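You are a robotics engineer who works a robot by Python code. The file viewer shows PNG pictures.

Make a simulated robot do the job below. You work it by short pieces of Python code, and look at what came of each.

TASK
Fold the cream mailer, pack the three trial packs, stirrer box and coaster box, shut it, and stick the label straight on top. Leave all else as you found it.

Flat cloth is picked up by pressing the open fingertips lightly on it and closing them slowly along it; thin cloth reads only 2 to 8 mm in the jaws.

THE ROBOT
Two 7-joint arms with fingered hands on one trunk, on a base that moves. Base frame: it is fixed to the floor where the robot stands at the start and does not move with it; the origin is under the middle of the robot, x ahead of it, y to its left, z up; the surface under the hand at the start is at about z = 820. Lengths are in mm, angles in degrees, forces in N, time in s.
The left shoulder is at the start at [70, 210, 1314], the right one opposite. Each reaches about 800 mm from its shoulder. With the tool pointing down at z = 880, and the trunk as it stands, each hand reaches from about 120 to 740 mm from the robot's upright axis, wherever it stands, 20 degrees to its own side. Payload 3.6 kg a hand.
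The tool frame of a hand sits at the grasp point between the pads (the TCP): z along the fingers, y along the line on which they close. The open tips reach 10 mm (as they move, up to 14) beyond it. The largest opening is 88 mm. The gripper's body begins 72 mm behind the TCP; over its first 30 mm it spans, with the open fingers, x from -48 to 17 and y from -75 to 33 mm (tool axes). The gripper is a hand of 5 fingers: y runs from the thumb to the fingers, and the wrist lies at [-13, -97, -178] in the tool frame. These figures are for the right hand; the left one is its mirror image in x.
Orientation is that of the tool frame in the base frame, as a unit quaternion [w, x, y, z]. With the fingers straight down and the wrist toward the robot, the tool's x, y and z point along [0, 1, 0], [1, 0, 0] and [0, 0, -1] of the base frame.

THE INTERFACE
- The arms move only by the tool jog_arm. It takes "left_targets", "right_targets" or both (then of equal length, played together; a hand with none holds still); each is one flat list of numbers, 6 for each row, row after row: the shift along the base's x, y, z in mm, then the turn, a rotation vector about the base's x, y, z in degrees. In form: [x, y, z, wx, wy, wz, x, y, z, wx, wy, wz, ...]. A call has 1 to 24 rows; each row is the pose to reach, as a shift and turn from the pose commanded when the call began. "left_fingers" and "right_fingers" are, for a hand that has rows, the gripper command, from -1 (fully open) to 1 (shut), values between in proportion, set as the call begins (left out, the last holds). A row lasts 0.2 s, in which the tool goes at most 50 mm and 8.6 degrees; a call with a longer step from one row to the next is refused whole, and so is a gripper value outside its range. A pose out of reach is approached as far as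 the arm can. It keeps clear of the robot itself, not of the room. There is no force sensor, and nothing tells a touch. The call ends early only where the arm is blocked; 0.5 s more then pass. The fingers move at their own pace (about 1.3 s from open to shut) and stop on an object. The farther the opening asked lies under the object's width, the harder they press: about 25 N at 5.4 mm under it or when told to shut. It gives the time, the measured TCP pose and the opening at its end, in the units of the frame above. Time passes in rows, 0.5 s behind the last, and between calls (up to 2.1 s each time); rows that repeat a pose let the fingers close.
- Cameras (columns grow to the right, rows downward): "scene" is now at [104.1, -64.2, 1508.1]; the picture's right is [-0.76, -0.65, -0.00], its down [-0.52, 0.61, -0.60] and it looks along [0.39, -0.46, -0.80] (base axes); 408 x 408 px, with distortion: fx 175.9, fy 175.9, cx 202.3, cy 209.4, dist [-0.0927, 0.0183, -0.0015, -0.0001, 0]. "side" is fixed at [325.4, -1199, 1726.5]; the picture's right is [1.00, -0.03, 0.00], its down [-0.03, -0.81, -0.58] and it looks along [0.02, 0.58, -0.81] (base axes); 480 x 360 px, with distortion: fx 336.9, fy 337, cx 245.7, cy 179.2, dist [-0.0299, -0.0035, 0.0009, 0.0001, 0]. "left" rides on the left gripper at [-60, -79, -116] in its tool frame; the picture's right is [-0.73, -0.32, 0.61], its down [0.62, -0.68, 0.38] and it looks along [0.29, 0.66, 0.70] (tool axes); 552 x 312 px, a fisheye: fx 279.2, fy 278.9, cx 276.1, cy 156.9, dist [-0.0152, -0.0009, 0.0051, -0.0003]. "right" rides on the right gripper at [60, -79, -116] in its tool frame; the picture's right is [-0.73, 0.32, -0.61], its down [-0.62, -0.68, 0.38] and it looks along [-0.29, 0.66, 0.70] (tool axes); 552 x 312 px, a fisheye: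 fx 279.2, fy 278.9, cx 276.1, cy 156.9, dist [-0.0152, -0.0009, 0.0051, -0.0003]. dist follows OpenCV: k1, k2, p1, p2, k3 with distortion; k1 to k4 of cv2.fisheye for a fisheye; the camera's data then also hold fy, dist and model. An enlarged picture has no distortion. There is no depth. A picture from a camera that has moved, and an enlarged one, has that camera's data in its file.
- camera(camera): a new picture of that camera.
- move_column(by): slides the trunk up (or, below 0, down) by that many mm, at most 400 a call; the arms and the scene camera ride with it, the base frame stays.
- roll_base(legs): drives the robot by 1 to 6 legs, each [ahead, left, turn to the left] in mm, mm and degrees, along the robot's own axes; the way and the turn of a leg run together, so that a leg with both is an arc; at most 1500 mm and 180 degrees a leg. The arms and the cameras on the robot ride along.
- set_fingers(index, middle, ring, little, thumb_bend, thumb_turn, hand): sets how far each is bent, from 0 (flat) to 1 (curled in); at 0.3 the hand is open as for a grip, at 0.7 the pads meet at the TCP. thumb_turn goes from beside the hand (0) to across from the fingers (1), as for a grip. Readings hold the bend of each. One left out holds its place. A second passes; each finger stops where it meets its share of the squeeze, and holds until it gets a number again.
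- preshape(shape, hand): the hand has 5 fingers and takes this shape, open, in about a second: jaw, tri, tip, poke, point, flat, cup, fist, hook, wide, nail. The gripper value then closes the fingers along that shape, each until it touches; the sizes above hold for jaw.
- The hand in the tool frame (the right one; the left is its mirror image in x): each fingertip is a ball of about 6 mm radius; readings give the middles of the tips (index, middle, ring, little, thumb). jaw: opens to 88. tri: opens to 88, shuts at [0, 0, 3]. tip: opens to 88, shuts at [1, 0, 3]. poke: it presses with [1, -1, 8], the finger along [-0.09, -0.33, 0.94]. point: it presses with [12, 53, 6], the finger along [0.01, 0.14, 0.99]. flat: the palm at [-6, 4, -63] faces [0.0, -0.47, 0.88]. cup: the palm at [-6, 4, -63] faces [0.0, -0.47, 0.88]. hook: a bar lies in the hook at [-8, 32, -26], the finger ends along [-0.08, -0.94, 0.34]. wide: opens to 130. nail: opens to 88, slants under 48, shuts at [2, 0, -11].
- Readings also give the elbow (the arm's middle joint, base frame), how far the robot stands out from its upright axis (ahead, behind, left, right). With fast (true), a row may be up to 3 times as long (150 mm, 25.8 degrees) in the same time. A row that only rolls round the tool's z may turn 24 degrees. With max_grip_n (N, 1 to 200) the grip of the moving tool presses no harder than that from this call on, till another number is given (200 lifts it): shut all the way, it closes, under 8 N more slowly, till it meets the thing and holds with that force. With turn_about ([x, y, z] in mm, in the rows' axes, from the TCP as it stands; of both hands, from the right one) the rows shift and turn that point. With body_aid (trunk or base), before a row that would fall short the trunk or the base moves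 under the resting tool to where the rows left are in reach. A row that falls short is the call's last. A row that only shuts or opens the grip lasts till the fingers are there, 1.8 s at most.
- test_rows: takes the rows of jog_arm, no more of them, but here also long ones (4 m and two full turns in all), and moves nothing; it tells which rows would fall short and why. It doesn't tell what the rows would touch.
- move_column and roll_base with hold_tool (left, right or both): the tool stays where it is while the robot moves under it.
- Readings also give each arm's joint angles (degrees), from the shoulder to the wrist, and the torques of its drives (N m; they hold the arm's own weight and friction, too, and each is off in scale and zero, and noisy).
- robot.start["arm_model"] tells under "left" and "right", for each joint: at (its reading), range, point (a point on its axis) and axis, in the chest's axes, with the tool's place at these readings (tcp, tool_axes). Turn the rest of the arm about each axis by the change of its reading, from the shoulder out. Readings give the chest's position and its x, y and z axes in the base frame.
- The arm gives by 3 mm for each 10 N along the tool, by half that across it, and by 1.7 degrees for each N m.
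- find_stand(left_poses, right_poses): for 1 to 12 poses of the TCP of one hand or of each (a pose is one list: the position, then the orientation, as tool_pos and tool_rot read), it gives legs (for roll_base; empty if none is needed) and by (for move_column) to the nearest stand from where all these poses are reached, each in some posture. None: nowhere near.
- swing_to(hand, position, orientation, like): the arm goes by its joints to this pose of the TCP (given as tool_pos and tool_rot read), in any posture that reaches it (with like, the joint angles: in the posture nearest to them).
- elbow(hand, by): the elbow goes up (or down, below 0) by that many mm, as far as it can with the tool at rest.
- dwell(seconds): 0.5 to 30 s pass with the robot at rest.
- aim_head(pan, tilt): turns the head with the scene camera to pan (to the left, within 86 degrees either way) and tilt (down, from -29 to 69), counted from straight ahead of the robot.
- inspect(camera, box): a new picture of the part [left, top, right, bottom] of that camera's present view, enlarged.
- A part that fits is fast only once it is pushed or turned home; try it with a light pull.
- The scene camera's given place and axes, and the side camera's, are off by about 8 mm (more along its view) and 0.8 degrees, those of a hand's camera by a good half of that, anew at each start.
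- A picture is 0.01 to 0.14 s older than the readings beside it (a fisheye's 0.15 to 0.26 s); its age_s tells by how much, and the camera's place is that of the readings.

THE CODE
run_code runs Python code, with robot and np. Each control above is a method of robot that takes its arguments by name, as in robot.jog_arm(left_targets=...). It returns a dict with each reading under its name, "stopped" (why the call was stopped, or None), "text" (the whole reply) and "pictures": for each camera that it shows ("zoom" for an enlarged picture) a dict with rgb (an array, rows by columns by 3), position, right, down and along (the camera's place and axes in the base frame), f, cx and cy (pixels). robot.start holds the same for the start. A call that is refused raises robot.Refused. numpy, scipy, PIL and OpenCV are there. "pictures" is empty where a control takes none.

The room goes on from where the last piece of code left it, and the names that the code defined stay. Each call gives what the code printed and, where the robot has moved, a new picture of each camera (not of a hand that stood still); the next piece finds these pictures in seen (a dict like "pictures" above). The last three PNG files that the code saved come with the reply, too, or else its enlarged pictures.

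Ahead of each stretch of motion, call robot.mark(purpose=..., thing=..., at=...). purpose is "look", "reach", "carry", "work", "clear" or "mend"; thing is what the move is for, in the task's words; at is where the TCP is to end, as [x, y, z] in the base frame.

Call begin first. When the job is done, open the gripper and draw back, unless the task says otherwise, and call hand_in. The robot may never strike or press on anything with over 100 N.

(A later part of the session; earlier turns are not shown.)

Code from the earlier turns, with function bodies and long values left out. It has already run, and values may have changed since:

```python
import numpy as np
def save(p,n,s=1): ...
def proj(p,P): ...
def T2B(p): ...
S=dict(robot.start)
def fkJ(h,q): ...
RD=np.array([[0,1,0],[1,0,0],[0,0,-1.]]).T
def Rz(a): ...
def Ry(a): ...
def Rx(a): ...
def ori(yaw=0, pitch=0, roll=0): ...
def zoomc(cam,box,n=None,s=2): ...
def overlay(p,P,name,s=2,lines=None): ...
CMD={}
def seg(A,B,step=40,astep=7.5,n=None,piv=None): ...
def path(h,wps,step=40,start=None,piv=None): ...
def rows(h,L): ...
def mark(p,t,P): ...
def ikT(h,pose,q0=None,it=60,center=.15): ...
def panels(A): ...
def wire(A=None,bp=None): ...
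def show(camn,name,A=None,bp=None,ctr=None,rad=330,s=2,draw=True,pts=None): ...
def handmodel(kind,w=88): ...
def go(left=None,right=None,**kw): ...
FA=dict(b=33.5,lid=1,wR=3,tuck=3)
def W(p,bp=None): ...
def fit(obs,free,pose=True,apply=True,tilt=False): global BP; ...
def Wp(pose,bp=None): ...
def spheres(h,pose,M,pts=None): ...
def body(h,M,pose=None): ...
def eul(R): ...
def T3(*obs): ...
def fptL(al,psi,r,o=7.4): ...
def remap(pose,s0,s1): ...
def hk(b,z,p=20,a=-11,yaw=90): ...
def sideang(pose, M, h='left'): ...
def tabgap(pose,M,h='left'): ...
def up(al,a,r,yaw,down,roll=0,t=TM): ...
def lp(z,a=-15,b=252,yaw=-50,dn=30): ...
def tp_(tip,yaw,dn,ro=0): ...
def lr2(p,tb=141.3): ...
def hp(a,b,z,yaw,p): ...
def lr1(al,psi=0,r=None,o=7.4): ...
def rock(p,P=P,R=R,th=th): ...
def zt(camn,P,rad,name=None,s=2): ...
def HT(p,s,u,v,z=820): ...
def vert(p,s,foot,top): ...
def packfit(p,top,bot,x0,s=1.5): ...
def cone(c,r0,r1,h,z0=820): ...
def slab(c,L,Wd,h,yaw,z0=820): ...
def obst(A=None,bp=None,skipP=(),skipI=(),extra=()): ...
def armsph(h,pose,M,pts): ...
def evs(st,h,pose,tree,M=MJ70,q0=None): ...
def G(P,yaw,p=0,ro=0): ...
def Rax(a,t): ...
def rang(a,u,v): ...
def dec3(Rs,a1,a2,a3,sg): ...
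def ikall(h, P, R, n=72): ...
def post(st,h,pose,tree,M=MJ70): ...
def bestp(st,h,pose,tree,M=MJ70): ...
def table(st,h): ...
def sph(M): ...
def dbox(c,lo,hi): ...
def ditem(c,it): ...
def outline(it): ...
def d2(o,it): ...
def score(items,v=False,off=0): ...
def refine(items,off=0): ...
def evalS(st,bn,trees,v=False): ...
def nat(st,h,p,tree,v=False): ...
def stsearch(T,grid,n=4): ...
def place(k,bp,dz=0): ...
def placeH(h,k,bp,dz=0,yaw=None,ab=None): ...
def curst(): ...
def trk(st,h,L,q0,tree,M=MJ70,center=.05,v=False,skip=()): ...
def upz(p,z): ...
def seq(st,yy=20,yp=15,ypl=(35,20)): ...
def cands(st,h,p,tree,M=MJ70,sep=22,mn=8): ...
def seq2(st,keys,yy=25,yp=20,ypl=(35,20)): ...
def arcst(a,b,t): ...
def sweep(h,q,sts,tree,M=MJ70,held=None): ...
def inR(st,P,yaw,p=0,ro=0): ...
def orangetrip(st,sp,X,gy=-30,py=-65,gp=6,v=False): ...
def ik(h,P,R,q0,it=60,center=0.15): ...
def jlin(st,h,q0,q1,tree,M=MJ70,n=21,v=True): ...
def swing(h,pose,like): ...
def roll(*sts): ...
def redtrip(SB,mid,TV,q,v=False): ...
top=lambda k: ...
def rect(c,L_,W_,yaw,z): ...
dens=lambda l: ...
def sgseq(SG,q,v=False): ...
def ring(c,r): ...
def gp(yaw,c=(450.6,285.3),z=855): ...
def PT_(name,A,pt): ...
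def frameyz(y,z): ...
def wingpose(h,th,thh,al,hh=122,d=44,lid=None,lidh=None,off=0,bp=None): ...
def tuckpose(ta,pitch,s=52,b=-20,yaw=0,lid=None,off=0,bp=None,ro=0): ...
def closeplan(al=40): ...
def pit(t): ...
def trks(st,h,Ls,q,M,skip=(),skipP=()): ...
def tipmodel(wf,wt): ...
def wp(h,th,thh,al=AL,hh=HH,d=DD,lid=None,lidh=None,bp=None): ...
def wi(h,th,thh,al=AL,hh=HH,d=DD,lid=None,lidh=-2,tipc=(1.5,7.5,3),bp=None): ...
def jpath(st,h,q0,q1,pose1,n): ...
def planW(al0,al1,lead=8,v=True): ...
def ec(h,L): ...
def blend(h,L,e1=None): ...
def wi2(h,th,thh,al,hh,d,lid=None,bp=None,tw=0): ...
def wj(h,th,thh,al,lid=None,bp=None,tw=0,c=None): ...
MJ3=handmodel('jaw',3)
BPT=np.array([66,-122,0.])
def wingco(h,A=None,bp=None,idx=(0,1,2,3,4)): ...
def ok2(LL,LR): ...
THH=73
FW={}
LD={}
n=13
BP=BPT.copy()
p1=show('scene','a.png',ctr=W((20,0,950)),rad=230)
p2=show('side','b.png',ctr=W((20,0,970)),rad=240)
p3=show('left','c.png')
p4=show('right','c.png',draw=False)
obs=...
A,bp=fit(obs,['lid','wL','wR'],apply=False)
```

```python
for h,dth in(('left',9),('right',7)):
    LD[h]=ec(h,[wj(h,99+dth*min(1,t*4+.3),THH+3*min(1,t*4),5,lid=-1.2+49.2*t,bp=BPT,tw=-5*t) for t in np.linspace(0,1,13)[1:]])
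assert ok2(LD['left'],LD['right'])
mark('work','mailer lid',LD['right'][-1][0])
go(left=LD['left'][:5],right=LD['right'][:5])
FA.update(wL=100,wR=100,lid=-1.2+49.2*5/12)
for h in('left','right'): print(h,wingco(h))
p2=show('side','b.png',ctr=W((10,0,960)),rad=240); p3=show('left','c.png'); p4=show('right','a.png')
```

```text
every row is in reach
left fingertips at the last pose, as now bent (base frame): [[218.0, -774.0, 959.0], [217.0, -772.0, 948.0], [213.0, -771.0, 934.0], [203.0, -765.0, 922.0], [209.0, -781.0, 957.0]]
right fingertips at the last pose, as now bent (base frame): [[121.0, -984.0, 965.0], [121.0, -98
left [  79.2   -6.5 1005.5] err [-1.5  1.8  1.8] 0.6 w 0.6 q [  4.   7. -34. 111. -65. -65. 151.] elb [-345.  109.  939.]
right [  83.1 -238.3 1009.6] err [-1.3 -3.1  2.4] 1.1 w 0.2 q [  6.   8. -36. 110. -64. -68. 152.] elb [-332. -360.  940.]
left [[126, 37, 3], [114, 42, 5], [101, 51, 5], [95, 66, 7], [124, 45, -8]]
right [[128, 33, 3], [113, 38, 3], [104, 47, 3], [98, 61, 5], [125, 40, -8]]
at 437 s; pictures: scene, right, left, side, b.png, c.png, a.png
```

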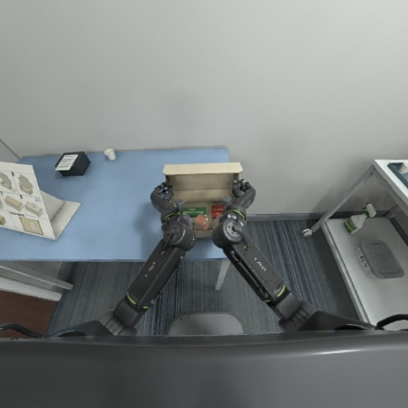

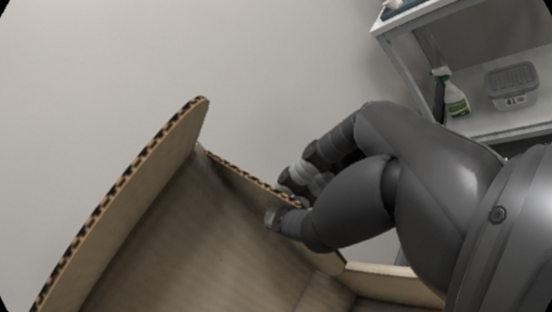

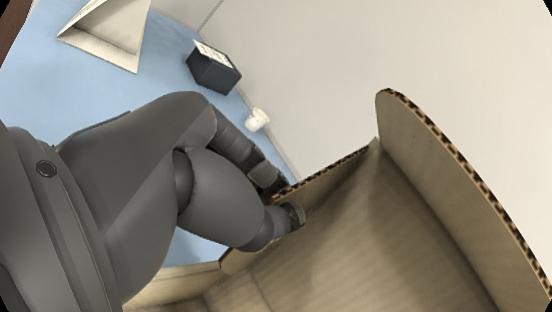

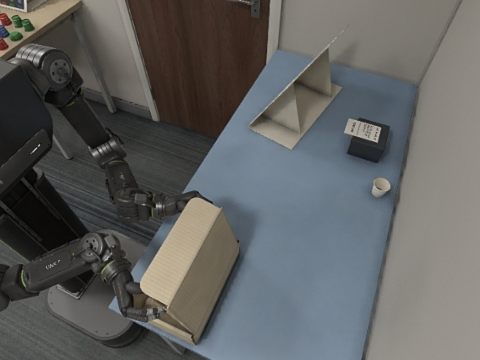

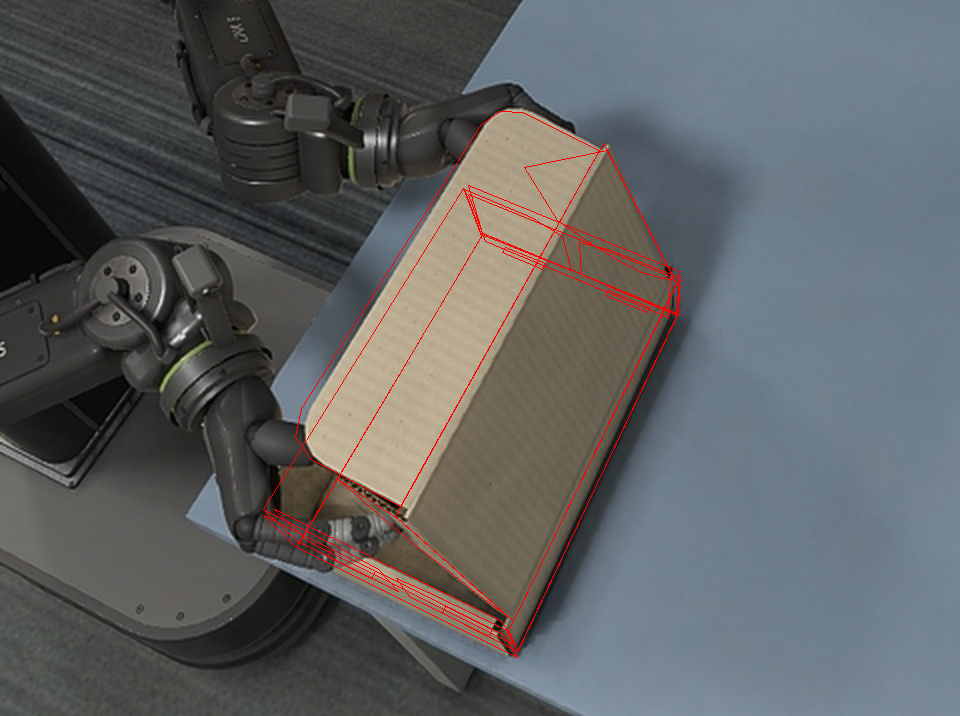

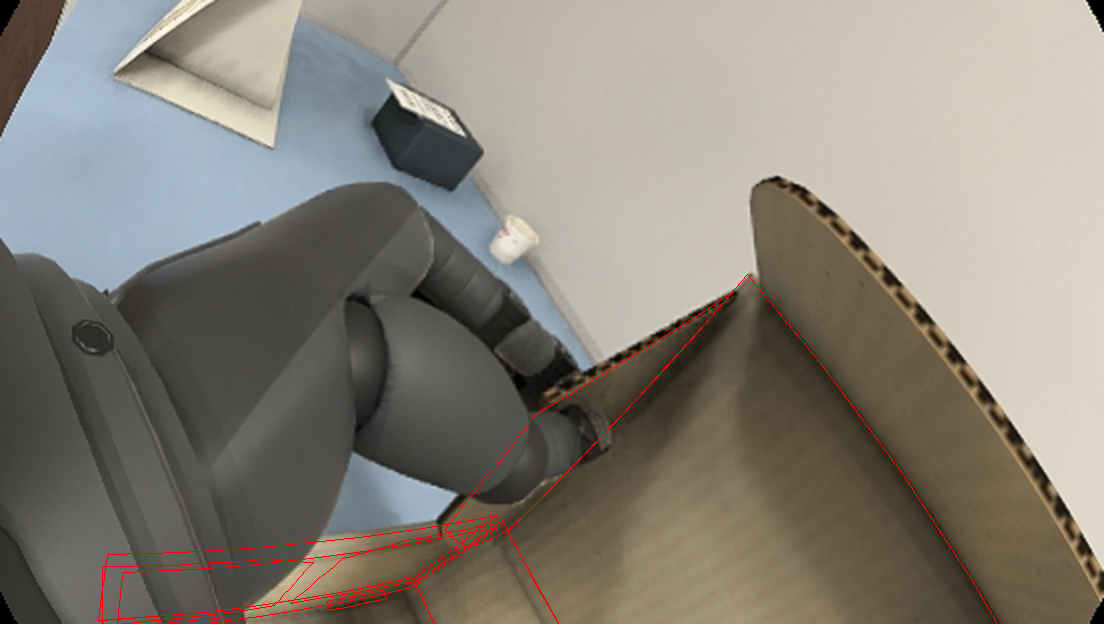

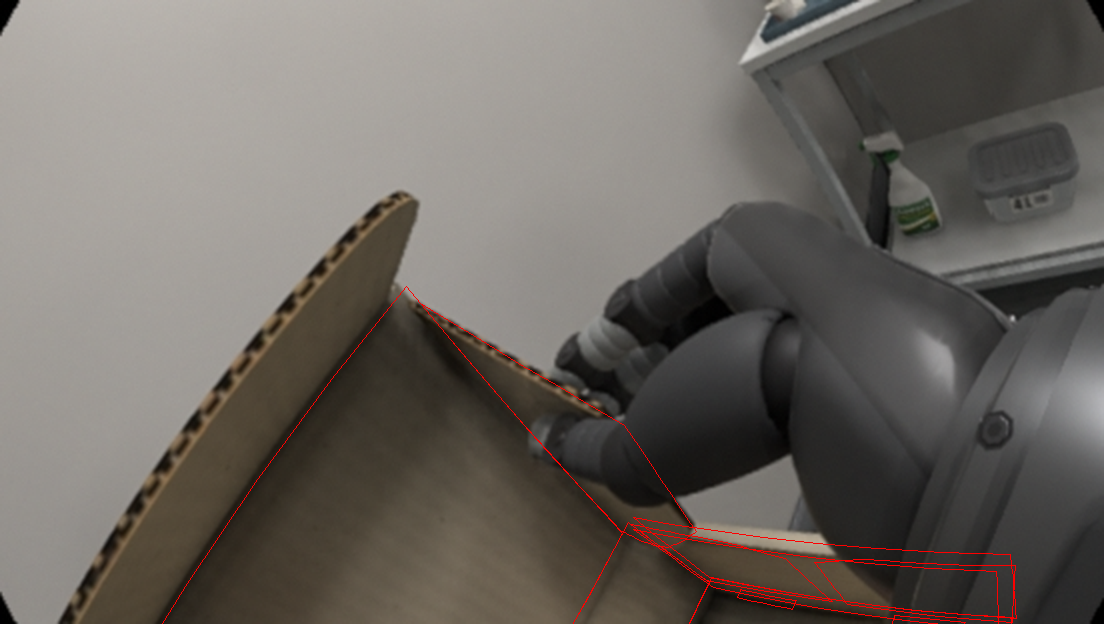

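```python
st=curst()
for tw1 in (-5,0,-10):
  for h,dth in(('right',7),):
    ls=np.linspace(20,58,9); print(tw1,ls.round())
    q=trks(st,h,[(wj(h,99+dth,THH+3,5,lid=l,bp=BPT,tw=tw1*(l+1.2)/49.2),{'lid':l}) for l in ls],np.array(S[h+'_joint angles']),MJ3,skipP=('wL','wR'))
    q=trks(st,h,[(wj(h,99+dth,THH+3,5,lid=l,bp=BPT,tw=tw1*(l+1.2)/49.2),{'lid':l}) for l in ls],np.array(S[h+'_joint angles']),handmodel('jaw',30),skipP=('wL','wR','tuck'))
```

```text
-5 [20. 25. 30. 34. 39. 44. 48. 53. 58.]
  mg [14, 14, 14, 14, 12, 9, 6, 3, 2] 
  hand [24, 24, 24, 24, 23, 21, 15, 7, -3] 
  arm 69.0 body 13.0 dq 7.0 q [ -7.   6. -35. 105. -83. -59. 170.] E [-403. -354.  937.]
  mg [14, 14, 14, 14, 12, 9, 6, 3, 2] 
  hand [23, 23, 23, 23, 22, 22, 16, 8, 0] 
  arm 94.0 body 13.0 dq 7.0 q [ -7.   6. -35. 105. -83. -59. 170.] E [-403. -354.  937.]
0 [20. 25. 30. 34. 39. 44. 48. 53. 58.]
  mg [13, 13, 13, 13, 13, 13, 14, 12, 10] 
  hand [24, 24, 24, 23, 21, 14, 8, 2, -5] 
  arm 66.0 body 34.0 dq 3.0 q [ -3.  11. -40. 109. -71. -67. 162.] E [-383. -377.  939.]
  mg [13, 13, 13, 13, 13, 13, 14, 12, 10] 
  hand [23, 23, 23, 22, 22, 22, 19, 9, 1] 
  arm 101.0 body 34.0 dq 3.0 q [ -3.  11. -40. 109. -71. -67. 162.] E [-383. -377.  939.]
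-10 [20. 25. 30. 34. 39. 44. 48. 53. 58.]
  mg [15, 14, 11, 8, 5, 2, -4, -11, -35] 
  hand [25, 24, 24, 24, 24, 19, 11, 2, -4] 
  arm 74.0 body -13.0 dq 15.0 q [-10.   7. -33. 105. -85. -57. 170.] E [-415. -359.  938.]
  mg [15, 14, 11, 8, 5, 2, -4, -11, -35] 
  hand [23, 23, 23, 23, 23, 19, 11, 2, -4] 
  arm 87.0 body -13.0 dq 15.0 q [-10.   7. -33. 105. -85. -57. 170.] E [-415. -359.  938.]
at 437 s; pictures: none, as the robot has not moved
```

```python
ls=np.linspace(FA['lid'],44.5,8)[1:]
for h,dth in(('left',12),('right',7)):
    LD[h]=ec(h,[wj(h,99+dth,THH+3,5,lid=l,bp=BPT,tw=-2-1.5*i/6) for i,l in enumerate(ls)])
assert ok2(LD['left'],LD['right'])
go(left=LD['left'],right=LD['right'])
FA.update(lid=43.5)
for h in('left','right'): print(h,wingco(h))
p2=show('side','b.png',ctr=W((10,0,930)),rad=220); p3=show('left','c.png',draw=False); p4=show('right','a.png',draw=False)
```

```text
every row is in reach
left fingertips at the last pose, as now bent (base frame): [[223.0, -776.0, 969.0], [222.0, -776.0, 957.0], [217.0, -774.0, 941.0], [205.0, -768.0, 930.0], [213.0, -785.0, 965.0]]
right fingertips at the last pose, as now bent (base frame): [[125.0, -986.0, 970.0], [125.0, -98
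left [ 43.8  -6.5 964.1] err [0.7 3.7 0.8] 0.7 w 0.0 q [ -3.   9. -36. 110. -74. -64. 161.] elb [-382.  116.  939.]
right [  42.9 -237.   967. ] err [-2.5 -1.8 -0.6] 0.8 w 0.8 q [ -1.  11. -40. 110. -72. -67. 162.] elb [-372. -376.  939.]
left [[121, 37, 4], [112, 46, 4], [105, 59, 5], [105, 75, 9], [122, 43, -6]]
right [[124, 35, 3], [115, 44, 2], [108, 58, 3], [108, 73, 6], [124, 44, -8]]
at 440 s; pictures: scene, right, left, side, b.png, c.png, a.png
```

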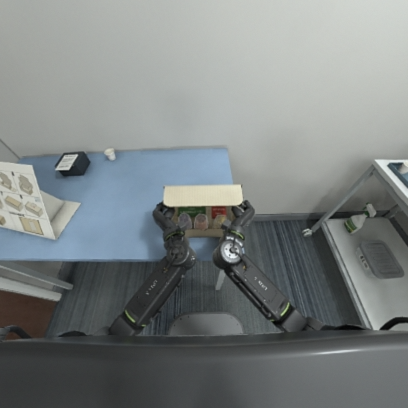

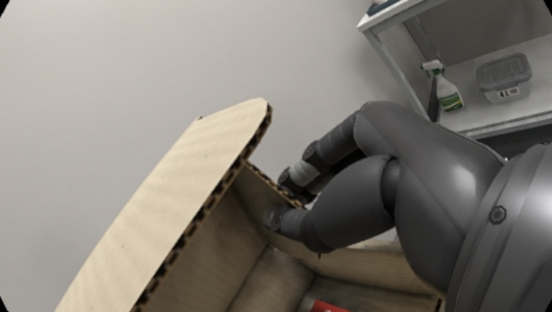

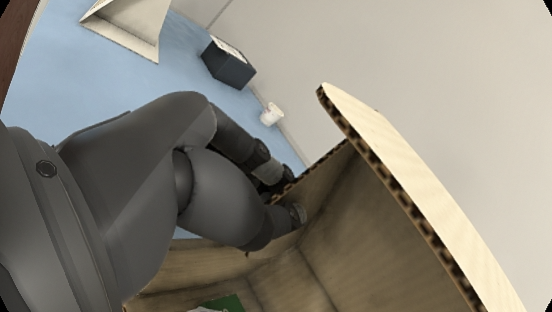

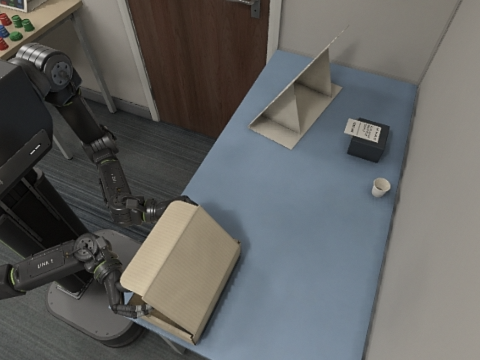

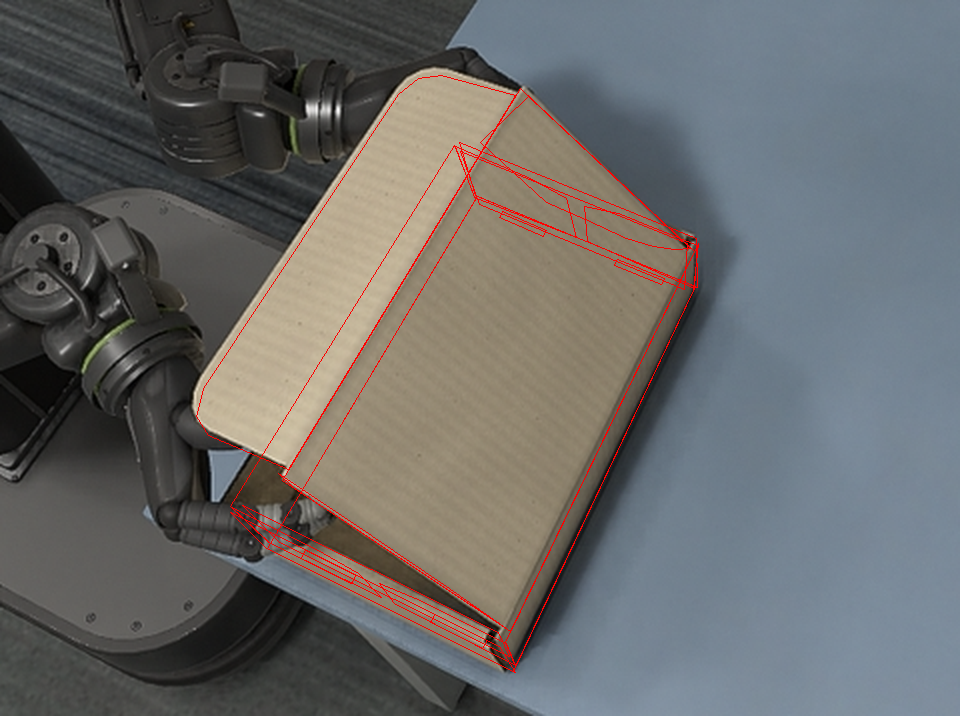

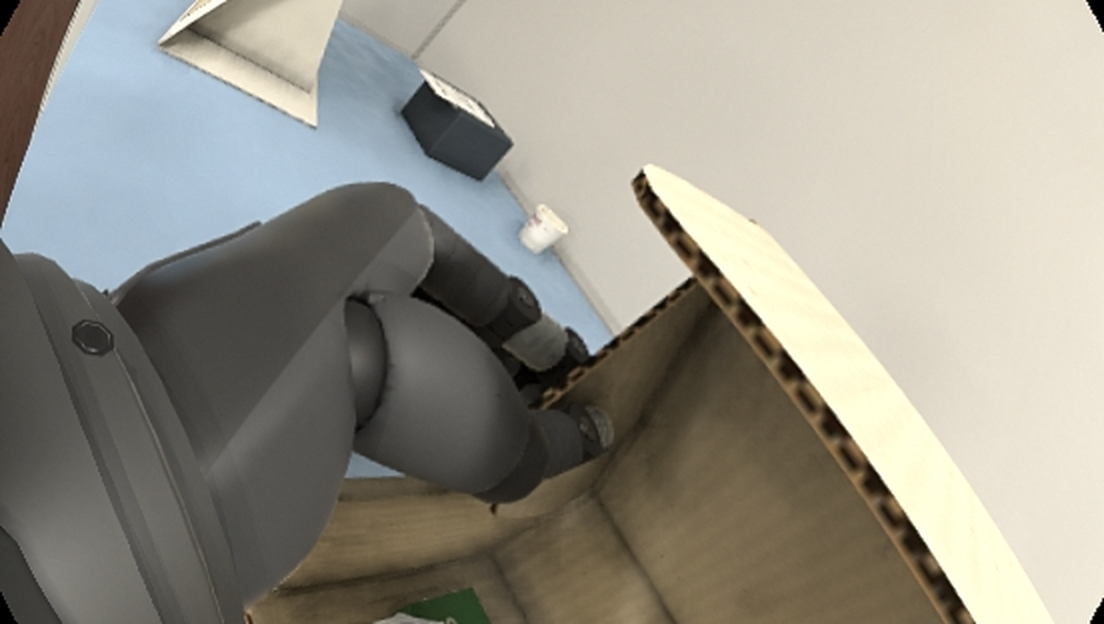

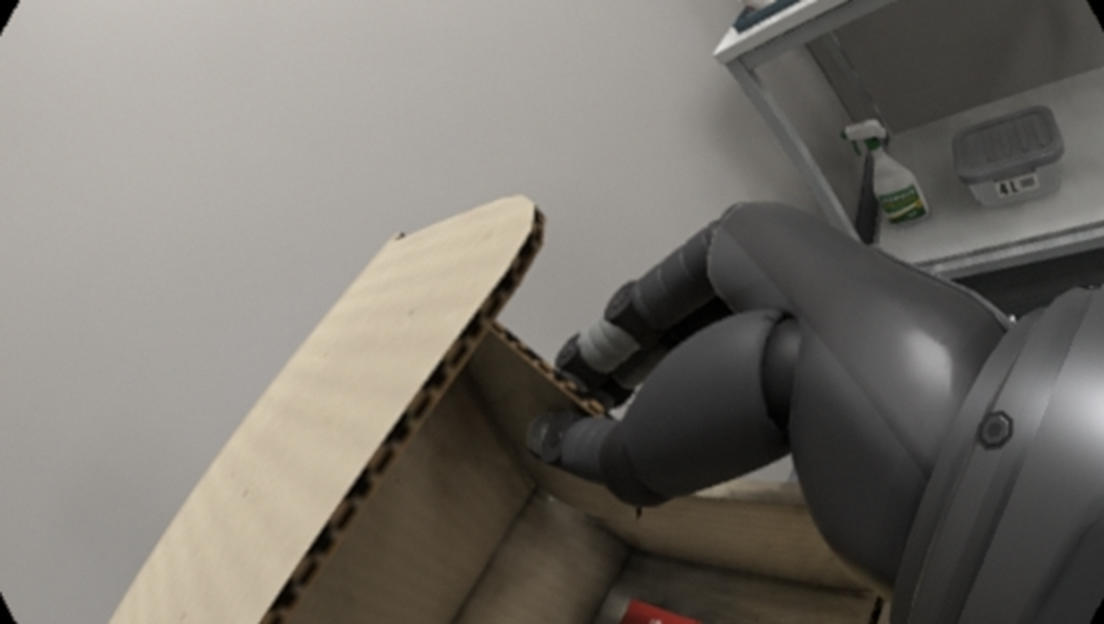

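```python
FA.update(wL=90,wR=90,lid=43.5); st=curst()
TIPS0=np.array([[5,6,3],[-9,6,3],[-23,6,0],[-36,8,-10],[0,-7,3.]])
def lidpress(h,R,hh,b,lid,pen=0,bp=None,pan='lid',A=None):
    P,Rl=PT_(pan,{'lid':lid,**(A or {})},((164.5 if pan=='lid' else 334.5)+hh,b,0)); nrm=-Rl[:,2]
    T_=(TIPS0*[1 if h=='right' else -1,1,1])@R.T; d=T_@nrm; i=d.argmin(); lidpress.i=i; lidpress.d=(d-d.min()).round()
    return Wp((P+nrm*(7.5-pen)-T_[i],R),bp)
trs={l:obst({**FA,'lid':l}) for l in (43.5,62)}; res=[]
for yaw in (-50,-65,-80,-95):
  for pt_ in (0,15,30):
    for ro in (-45,-30,-15,0,15):
        R=Rz(yaw)@Ry(-pt_)@Rx(ro)@RD; sc=[]
        for l in (43.5,62):
            p_=lidpress('left',R,75,20,l); c,r=spheres('left',p_,{k:v for k,v in MJ3.items() if k not in('ftips','ttip')})
            s_,q=nat(st,'left',p_,trs[l]); sc+= [s_,(trs[l].query(c)[0]-r-1.5).min()]
        res.append((min(sc[0],sc[2],sc[1]*8,sc[3]*8),yaw,pt_,ro,np.round(sc),None if q is None else q.round(),lidpress.d,R[:,2].round(2)))
res.sort(key=lambda r:-r[0])
for r in res[:10]: print(r[1:])
```

```text
(-80, 0, 0, array([60.,  8., 65., 11.]), array([ 78.,  28., -94.,  77., -75.,  48., 139.]), array([ 0.,  7., 17., 32.,  1.]), array([ 0.,  0., -1.]))
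(-95, 15, 0, array([52.,  8., 59.,  9.]), array([  81.,   26., -105.,   65.,  -32.,   51.,   94.]), array([ 0.,  7., 17., 32.,  0.]), array([-0.02, -0.26, -0.97]))
(-65, 0, -15, array([58.,  6., 64., 10.]), array([ 78.,  26., -94.,  71., 113., -49., -28.]), array([ 2.,  5., 11., 24.,  0.]), array([-0.23, -0.11, -0.97]))
(-80, 15, -15, array([51.,  6., 59.,  8.]), array([  81.,   24., -105.,   62.,  -29.,   51.,  110.]), array([ 3.,  6., 13., 26.,  0.]), array([-0.21, -0.29, -0.93]))
(-95, 0, 0, array([46.,  6., 51., 10.]), array([ 82.,  23., -98.,  67., -59.,  56., 116.]), array([ 0.,  7., 17., 32.,  3.]), array([ 0.,  0., -1.]))
(-80, 0, -15, array([42., 10., 49., 12.]), array([  85.,   20., -109.,   59.,  -41.,   56.,  124.]), array([ 0.,  4., 10., 23.,  0.]), array([-0.25, -0.04, -0.97]))
(-65, 0, -30, array([41.,  8., 48., 10.]), array([  83.,   18., -109.,   53.,  -32.,   57.,  136.]), array([ 3.,  3.,  5., 15.,  0.]), array([-0.45, -0.21, -0.87]))
(-50, 0, -45, array([46.,  5., 55.,  8.]), array([ 71.,  28., -89.,  65., 135., -53., -23.]), array([7., 2., 0., 5., 1.]), array([-0.54, -0.45, -0.71]))
(-80, 0, 15, array([65.,  5., 75.,  9.]), array([ 74.,  33., -89.,  91.,  78., -43., -27.]), array([ 0., 10., 22., 38.,  2.]), array([ 0.25,  0.04, -0.97]))
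(-50, 0, -30, array([64.,  5., 71.,  8.]), array([ 76.,  28., -94.,  69., 124., -46., -19.]), array([ 5.,  3.,  5., 14.,  0.]), array([-0.38, -0.32, -0.87]))
at 440 s; pictures: none, as the robot has not moved
```

```python
def cloud(h,M):
    c,r=body(h,M); u=np.random.RandomState(0).randn(60,3); u/=np.linalg.norm(u,axis=1)[:,None]
    return (c[:,None]+r[:,None,None]*u).reshape(-1,3)
def jpath(st,h,q0,q1,pose0,pose1,n):
    x,y,hd,zc=st; Rb=Rz(hd); c=np.array([x,y,zc])+Rb@[3,0,0]; out=[]
    for t in np.linspace(0,1,n+1):
        p,r,pts,J=fkJ(h,np.array(q0)*(1-t)+np.array(q1)*t); out.append((Rb@p+c,Rb@r))
    e0=pose0[0]-out[0][0]; e1=pose1[0]-out[-1][0]
    L=[(o[0]+e0*(1-t)+e1*t,o[1]) for o,t in zip(out,np.linspace(0,1,n+1))][1:]; L[-1]=pose1
    cur=pose0; res=[]
    for p_ in L: res+=seg(cur,p_,48,8.4); cur=p_
    return res
trR=obst(extra=[cloud('right',MJ3)]); MJ24=handmodel('jaw',24)
cL=(CMD['left'][0]+[0,5,0],CMD['left'][1]); qL=np.array(S['left_joint angles'])
e1=(cL[0]+[-45,4,-2],cL[1]); e2=(cL[0]+[-75,40,-2],Rz(-12)@cL[1]); e3=(cL[0]+[-75,105,5],Rz(-30)@cL[1])
LE=path('left',[e1,e2,e3],step=24,start=cL); q1,o=trk(st,'left',LE,qL,trR,MJ24,0,True)
RL=Rz(-80)@RD; pz=lidpress('left',RL,72,15,43.5); hv=(pz[0]+[12,10,38],RL)
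q2=ikT('left',hv,[70,35,-85,85,100,-45,-35],60)[0]; print(q2.round(),hv[0].round())
jlin(st,'left',q1,q2,trR,MJ3)
for mid in [((40,110,1060),(-35,45,-20)),((30,100,1050),(-45,35,-35)),((30,100,1050),(-25,40,-40)),((30,100,1050),(-50,50,-10))]:
    m=(np.array(mid[0],float),ori(*mid[1])); L=path('left',[m,(hv[0]+[0,25,15],RL),hv],step=48,start=e3); print(mid,len(L)); trk(st,'left',L,q1,trR,MJ3,0,True)
```

```text
mg [10, 9, 7, 3, 2, 2, 2] 
  hand [5, 10, 28, 47, 59, 75, 94] 
  arm [28, 35, 78, 120, 160, 193, 211] 
  body 23.0 dq 14.0 q [-32.  34.  -4. 126. -57. -16. 170.] E [-500.  253. 1011.]
[ 79.  24. -82.  68. 104. -60. -43.] [ 131.  -90. 1000.]
   jlin clear [98, 65, 25, -5, -15, -36, -40, -38, -10, -3, 39] dev 140 mid [ 96. -77. 881.] dq 214.0
((40, 110, 1060), (-35, 45, -20)) 22
  mg [2, 3, 5, 7, 11, 15, 18, 22, 26, 29, 32, 35, 33, 30, 26, 22, 17, 13, 8, 4, 2, 4] 
  hand [96, 96, 97, 97, 97, 98, 97, 96, 95, 96, 97, 99, 79, 60, 44, 33, 30, 31, 36, 41, 44, 34] 
  arm [212, 214, 217, 221, 224, 226, 229, 232, 229, 219, 210, 203, 206, 212, 197, 178, 161, 147, 134, 124, 114, 93] 
  body 153.0 dq 8.0 q [  62.   19.  -52.   70. -101.   77.  138.] E [-115.  162. 1121.]
((30, 100, 1050), (-45, 35, -35)) 22
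  mg [2, 2, 4, 7, 10, 13, 16, 19, 22, 24, 21, 15, 10, 9, 8, 7, 6, 4, 2, 2, 2, 4] 
  hand [96, 96, 96, 96, 95, 93, 92, 91, 90, 88, 87, 87, 88, 65, 44, 28, 22, 24, 31, 38, 44, 34] 
  arm [214, 217, 221, 225, 231, 236, 224, 208, 193, 179, 168, 158, 151, 165, 186, 189, 170, 152, 136, 123, 114, 93] 
  body 154.0 dq 9.0 q [  62.   19.  -52.   70. -101.   77.  138.] E [-115.  162. 1121.]
((30, 100, 1050), (-25, 40, -40)) 21
  mg [2, 2, 4, 7, 10, 13, 16, 19, 22, 25, 28, 28, 26, 22, 18, 14, 11, 7, 4, 2, 4] 
  hand [96, 95, 95, 94, 93, 93, 92, 90, 89, 88, 88, 68, 49, 34, 24, 22, 26, 33, 39, 44, 34] 
  arm [213, 215, 218, 222, 226, 229, 232, 225, 211, 199, 189, 192, 199, 192, 174, 158, 145, 132, 122, 114, 93] 
  body 154.0 dq 8.0 q [  62.   19.  -52.   70. -101.   77.  138.] E [-115.  162. 1121.]
((30, 100, 1050), (-50, 50, -10)) 22
  mg [2, 3, 7, 13, 18, 23, 27, 31, 33, 34, 30, 26, 22, 22, 21, 18, 14, 10, 6, 2, 2, 4] 
  hand [96, 95, 95, 95, 94, 93, 92, 92, 90, 89, 88, 87, 88, 65, 44, 28, 22, 24, 32, 38, 44, 34] 
  arm [212, 213, 214, 217, 220, 224, 229, 231, 228, 217, 207, 199, 192, 199, 206, 184, 163, 147, 133, 120, 114, 93] 
  body 138.0 dq 10.0 q [  62.   19.  -52.   70. -101.   77.  138.] E [-115.  162. 1121.]
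at 440 s; pictures: none, as the robot has not moved
```

```python
import time
t0_=time.time(); res=[]
e1=(cL[0]+[-42,4,-1],cL[1])
for dy,dp,dr in [(0,0,0),(0,10,0),(0,10,15),(10,10,0),(0,0,20),(0,0,-20),(-10,10,20)]:
    R2=Rz(dy)@Ry(dp)@Rx(dr)@cL[1]; e2=(cL[0]+[-65,45,2],seg(cL,(cL[0],R2),n=2)[0][1]); e3=(cL[0]+[-55,105,25],R2)
    LE=path('left',[e1,e2,e3],step=30,start=cL); q1,o=trk(st,'left',LE,qL,trR,MJ24,0); print(dy,dp,dr,o.min(0).round(),q1.round(),trk.E.round())
print(eul(cL[1]),time.time()-t0_)
```

```text
0 0 0 [ 7.  4. 27. 24.  3.] [-18.  29. -26. 129. -63. -62. 164.] [-445.  219.  972.]
0 10 0 [ 9.  4. 27. 24.  3.] [-16.  27. -24. 134. -49. -67. 147.] [-439.  213.  968.]
0 10 15 [ 9.  4. 27. 24.  3.] [-16.  30. -26. 133. -57. -66. 141.] [-437.  227.  974.]
10 10 0 [ 7.  4. 27. 24.  3.] [-14.  17. -25. 131. -58. -74. 146.] [-434.  163.  949.]
0 0 20 [ 9.  4. 27. 24.  3.] [-16.  31. -29. 126. -74. -63. 155.] [-438.  231.  977.]
0 0 -20 [ 2.  4. 27. 24.  3.] [-20.  24. -20. 132. -52. -58. 170.] [-459.  198.  966.]
-10 10 20 [ 9.  4. 27. 24.  3.] [-17.  41. -25. 133. -54. -58. 144.] [-434.  278. 1007.]
[ 76.  -0. -85.] 0.30106067657470703
at 440 s; pictures: none, as the robot has not moved
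```

```python
rs=np.random.RandomState(1); res=[]; t0_=time.time()
R2=Rz(-10)@Ry(10)@Rx(20)@cL[1]; e2=(cL[0]+[-62,48,4],seg(cL,(cL[0],R2),n=2)[0][1]); e3=(cL[0]+[-52,105,28],R2)
LE=path('left',[e1,e2,e3],step=32,start=cL); q1,o=trk(st,'left',LE,qL,trR,MJ24,0,True)
trs25=obst({**FA,'lid':62})
while time.time()-t0_<45:
    yaw,pt_,ro=[(-80,0,0),(-90,15,0),(-95,22,0),(-80,8,8),(-85,12,5),(-70,0,-5)][rs.randint(6)]
    RL=Rz(yaw)@Ry(-pt_)@Rx(ro)@RD; pz=lidpress('left',RL,72,25,43.5); hv=(pz[0]+[10,8,30],RL)
    mid=(rs.uniform(0,110),rs.uniform(50,170),rs.uniform(1000,1100)); mo=(rs.uniform(-80,20),rs.uniform(0,70),rs.uniform(-70,20))
    L=path('left',[(np.array(mid),ori(*mo)),hv],step=48,start=e3)
    if len(L)>22: continue
    q2,o=trk(st,'left',L+[pz],q1,trR,MJ3,0,skip=('ftips','ttip'))
    sc=min(o[3:,0].min(),o[:-1,1].min(),o[-1,1]*3,o[-1,0]*.8,35-o[:,4].max()*.6)-.3*len(L)
    res.append((sc,(yaw,pt_,ro),np.round(mid),np.round(mo),len(L),o[3:,0].min().round(),o[:-1,1].min().round(),o[-1,:2].round(),o[:,4].max().round(),q2.round()))
res.sort(key=lambda r:-r[0]); print(len(res))
for r in res[:6]: print(r[1:])
```

```text
mg [10, 9, 14, 18, 14, 11] 
  hand [4, 9, 19, 37, 57, 83] 
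  arm [27, 34, 67, 100, 135, 163] 
  body 24.0 dq 8.0 q [-17.  41. -25. 133. -53. -58. 143.] E [-432.  277. 1006.]
231
((-70, 0, -5), array([ 110.,  162., 1013.]), array([ 20.,  17., -34.]), 20, np.float64(18.0), np.float64(24.0), array([23.,  5.]), np.float64(16.0), array([ 70.,  25., -77.,  73.,  93., -58., -29.]))
((-70, 0, -5), array([  94.,  123., 1082.]), array([  8.,  22., -59.]), 19, np.float64(16.0), np.float64(33.0), array([24.,  5.]), np.float64(19.0), array([  84.,   25., -100.,   73.,  -68.,   45.,  148.]))
((-70, 0, -5), array([  85.,   99., 1093.]), array([-27.,  31., -40.]), 19, np.float64(15.0), np.float64(33.0), array([19.,  5.]), np.float64(11.0), array([ 66.,  24., -69.,  73., -93.,  62., 151.]))
((-90, 15, 0), array([  97.,   73., 1085.]), array([-13.,  24., -56.]), 21, np.float64(16.0), np.float64(34.0), array([20.,  7.]), np.float64(12.0), array([ 66.,  26., -71.,  64., -66.,  61., 111.]))
((-70, 0, -5), array([ 100.,   86., 1080.]), array([ -4.,  44., -45.]), 19, np.float64(14.0), np.float64(33.0), array([21.,  5.]), np.float64(11.0), array([ 68.,  24., -73.,  73., -90.,  60., 151.]))
((-70, 0, -5), array([  77.,  106., 1083.]), array([-30.,  25., -45.]), 20, np.float64(14.0), np.float64(33.0), array([17.,  5.]), np.float64(11.0), array([ 64.,  23., -66.,  73., -95.,  64., 151.]))
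at 440 s; pictures: none, as the robot has not moved
```

```python
mark('clear','mailer lid wing',e3[0])
cR=(CMD['right'][0]+[0,-7,0],CMD['right'][1]); cL=(CMD['left'][0]+[0,6,0],CMD['left'][1])
go(left=[cL],right=[cR])
go(left=[cL],left_fingers=1-24/44)
p2=show('side','b.png',ctr=W((10,0,930)),rad=220); p3=show('left','c.png'); p1=show('scene','a.png',ctr=W((0,0,930)),rad=220)
for h in('left','right'): print(h,wingco(h))
```

```text
left [ 45.1  -5.1 965.3] err [ 2.  -0.9  2. ] 0.3 w 0.0 q [ -3.  10. -36. 110. -73. -63. 161.] elb [-384.  121.  938.]
right [  43.7 -241.5  967.6] err [-1.8  0.7 -0. ] 0.5 w 0.0 q [ -1.  12. -39. 110. -72. -67. 162.] elb [-373. -381.  940.]
left [ 44.7  -6.6 965. ] err [ 1.6 -2.4  1.7] 0.3 w 24.7 q [ -3.  10. -36. 110. -72. -63. 161.] elb [-380.  122.  938.]
right [  44.2 -243.1  967.5] err [-1.3 -0.8 -0.1] 0.3 w 0.0 q [ -1.  12. -39. 110. -72. -66. 162.] elb [-373. -381.  940.]
left [[121, 32, 9], [112, 43, 10], [103, 55, 11], [101, 72, 15], [123, 43, -27]]
right [[126, 34, 1], [114, 45, 1], [108, 57, -1], [108, 72, -1], [125, 40, -11]]
at 442 s; pictures: scene, right, left, side, b.png, c.png, a.png
```

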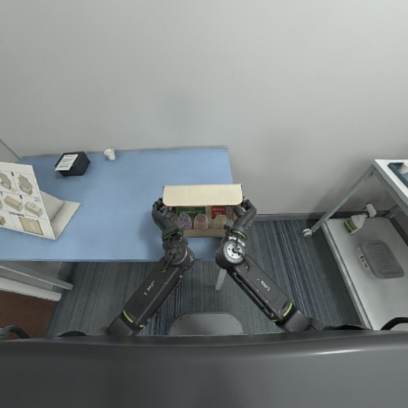

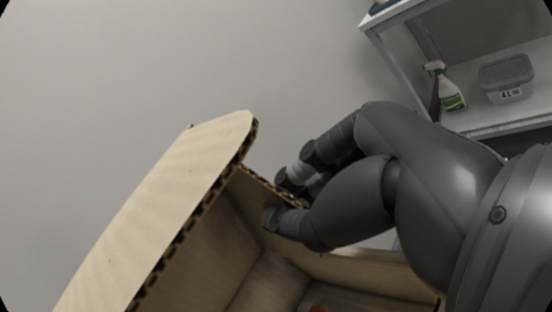

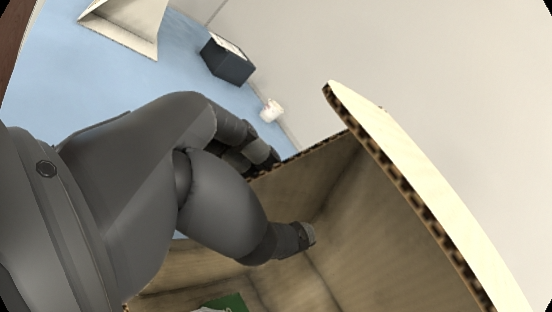

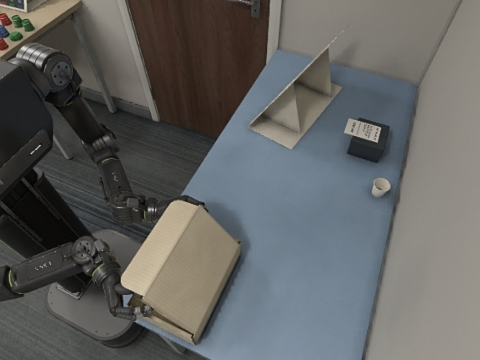

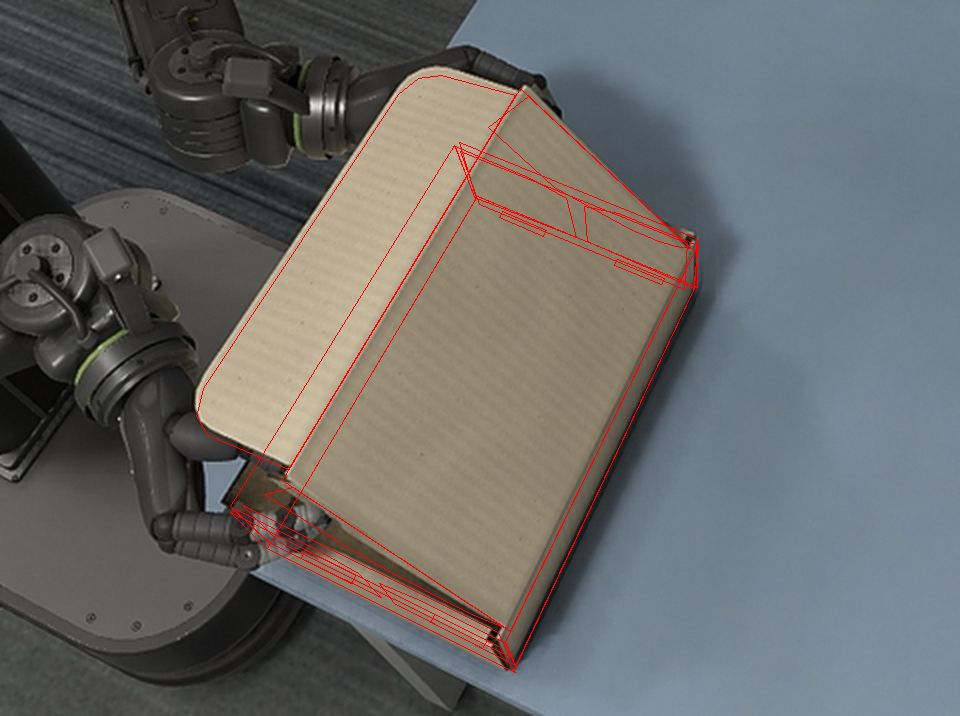

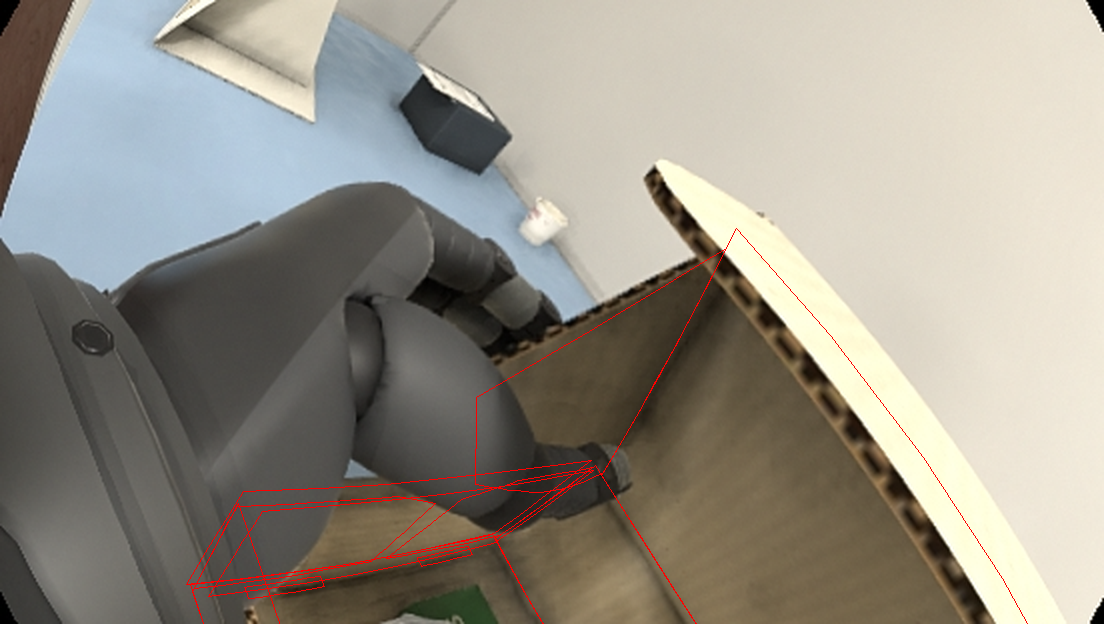

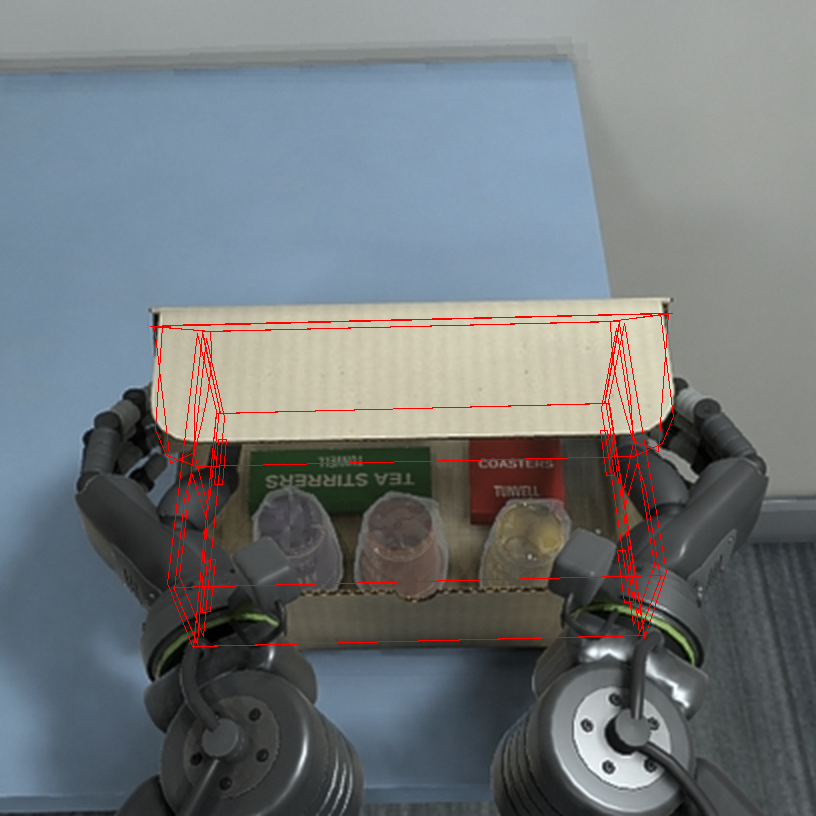

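```python
obs=[(p2,2,[('lid',334.5,123.5,524,86),('lid',334.5,-123.5,285,477),('base',88,-132.5,508,669),('f',-164.5,-129.5,225,503)]),(p1,2,[('lid',334.5,123.5,150,310),('lid',334.5,-123.5,672,299),('f',-164.5,0,413,591),('f',-88,0,420,648)]),(p3,2,[('lid',334.5,123.5,765,215)])]
A,bp=fit(obs,['lid','f'],apply=False)
zt('side',W((50,125,915)),70,'a.png',2)
save(zoomc('left',[170,130,370,300]),'b.png',2)
for w in (90,85,80):
    A['wL']=w; P=W(panels(A)['wL'],bp); print(w,(proj(p3,T2B(P[-2:]))*2).round().tolist())
```

```text
BP [  61.3 -122.    -0.1] {'lid': 39.9, 'f': 87.4} res [ 0. -1. -0.  1. -0. -0. -1. -0. -1.  0.  1. -0.  2. -1. -1. -0. -1. -0.]
90 [[498.0, 374.0], [747.0, 235.0]]
85 [[488.0, 353.0], [747.0, 235.0]]
80 [[480.0, 333.0], [747.0, 235.0]]
at 442 s; pictures: a.png, b.png
```

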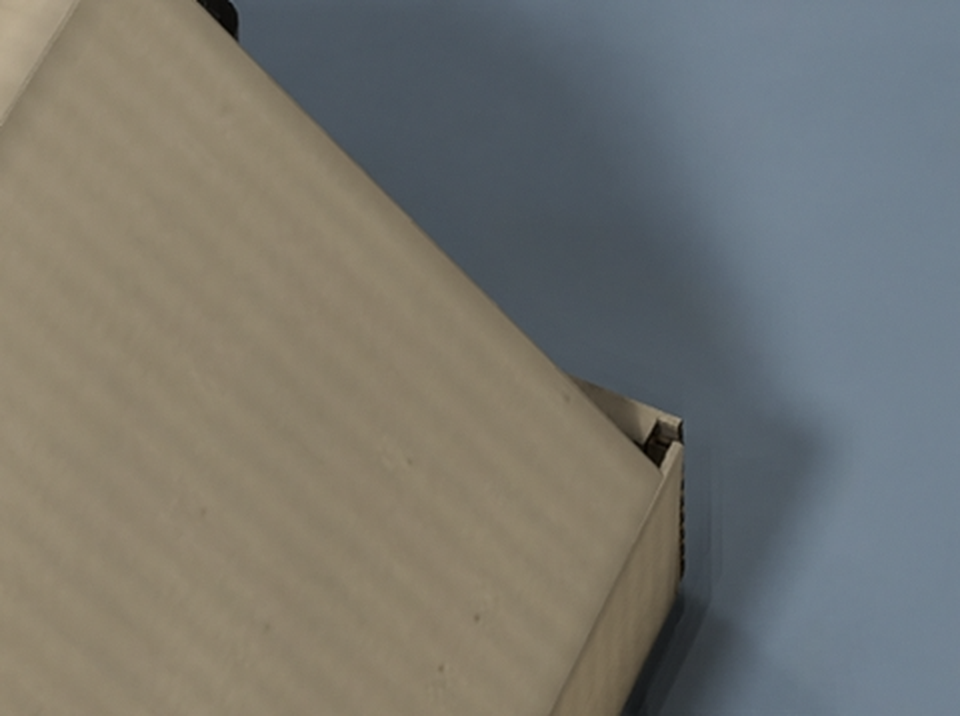

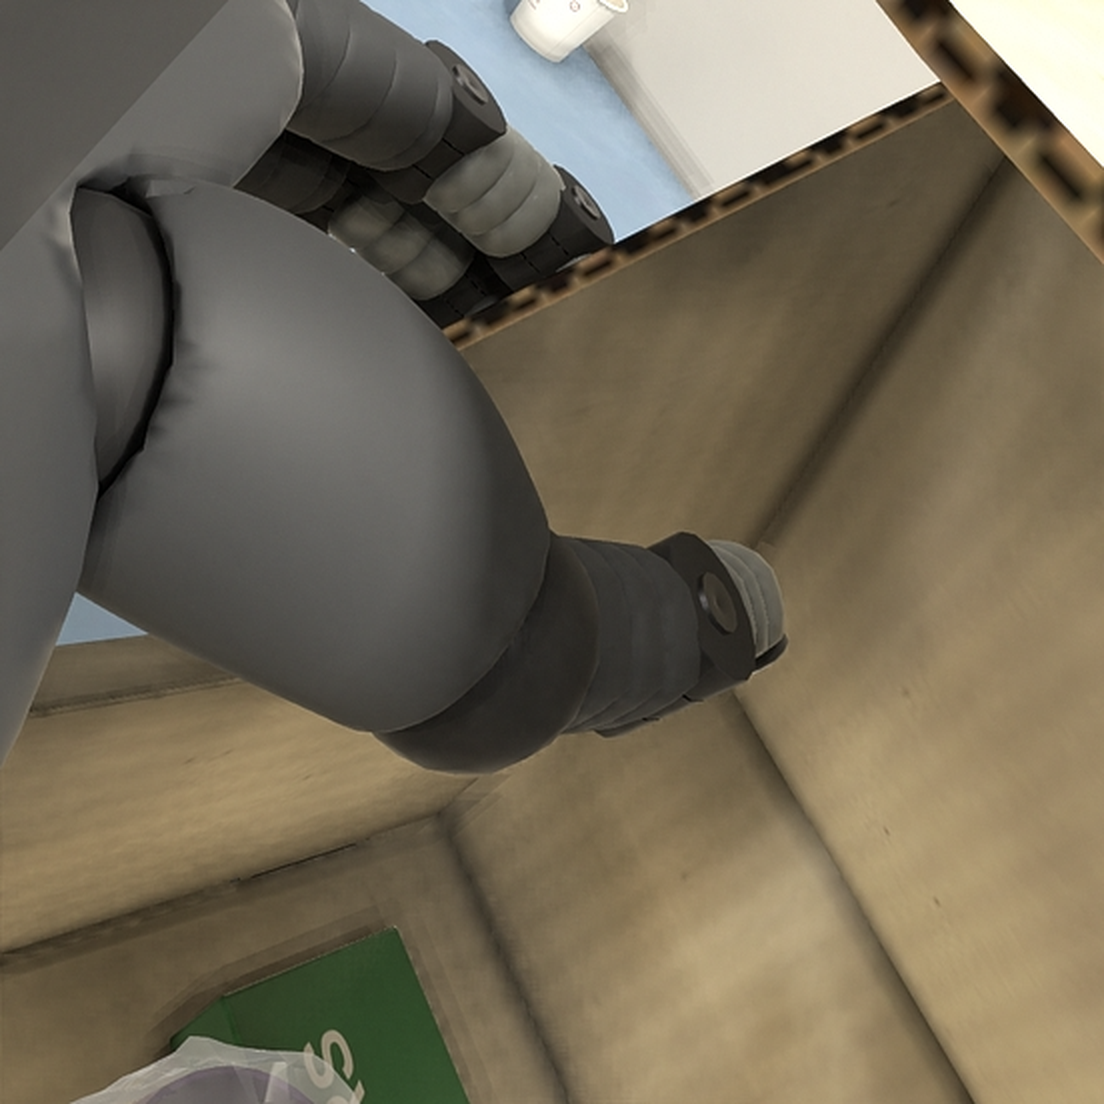

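```python
FA.update(lid=40,f=87.4); BP=np.array([61.5,-122,0.])
mark('work','mailer lid',CMD['right'][0]+[-7,0,-11])
cL0,cR0=CMD['left'],CMD['right']
LL=[(cL0[0]+[0,-7,0],cL0[1]),(cL0[0]+[-3,-8,-5],cL0[1]),(cL0[0]+[-7,-8,-10],cL0[1])]; LR=[(cR0[0]+[0,1,0],cR0[1]),(cR0[0]+[-3,1,-6],cR0[1]),(cR0[0]+[-7,1,-12],cR0[1])]
A={**FA,'lid':46}
for h,L,M in(('left',LL,MJ24),('right',LR,MJ3)): print(trk(st,h,L[-1:],np.array(S[h+'_joint angles']),obst(A,skipP=('wL','wR')),M,0)[1].round())
go(left=LL,right=LR)
p2=show('side','b.png',A=A,ctr=W((10,0,930)),rad=220); p3=show('left','c.png',A=A); p1=show('scene','a.png',A=A,ctr=W((0,0,930)),rad=220)
```

```text
[[ 8. 11. 84. 33.  3.]]
[[ 8. 13. 81. 42.  2.]]
left [ 34.5 -12.7 955. ] err [-1.6 -0.4  1.7] 0.3 w 22.4 q [ -4.  10. -38. 109. -74. -64. 163.] elb [-387.  122.  937.]
right [  36.9 -243.6  955.1] err [-1.5 -2.4 -0.5] 0.6 w 0.0 q [ -2.  12. -40. 109. -74. -66. 165.] elb [-381. -383.  942.]
at 443 s; pictures: scene, right, left, side, b.png, c.png, a.png
```

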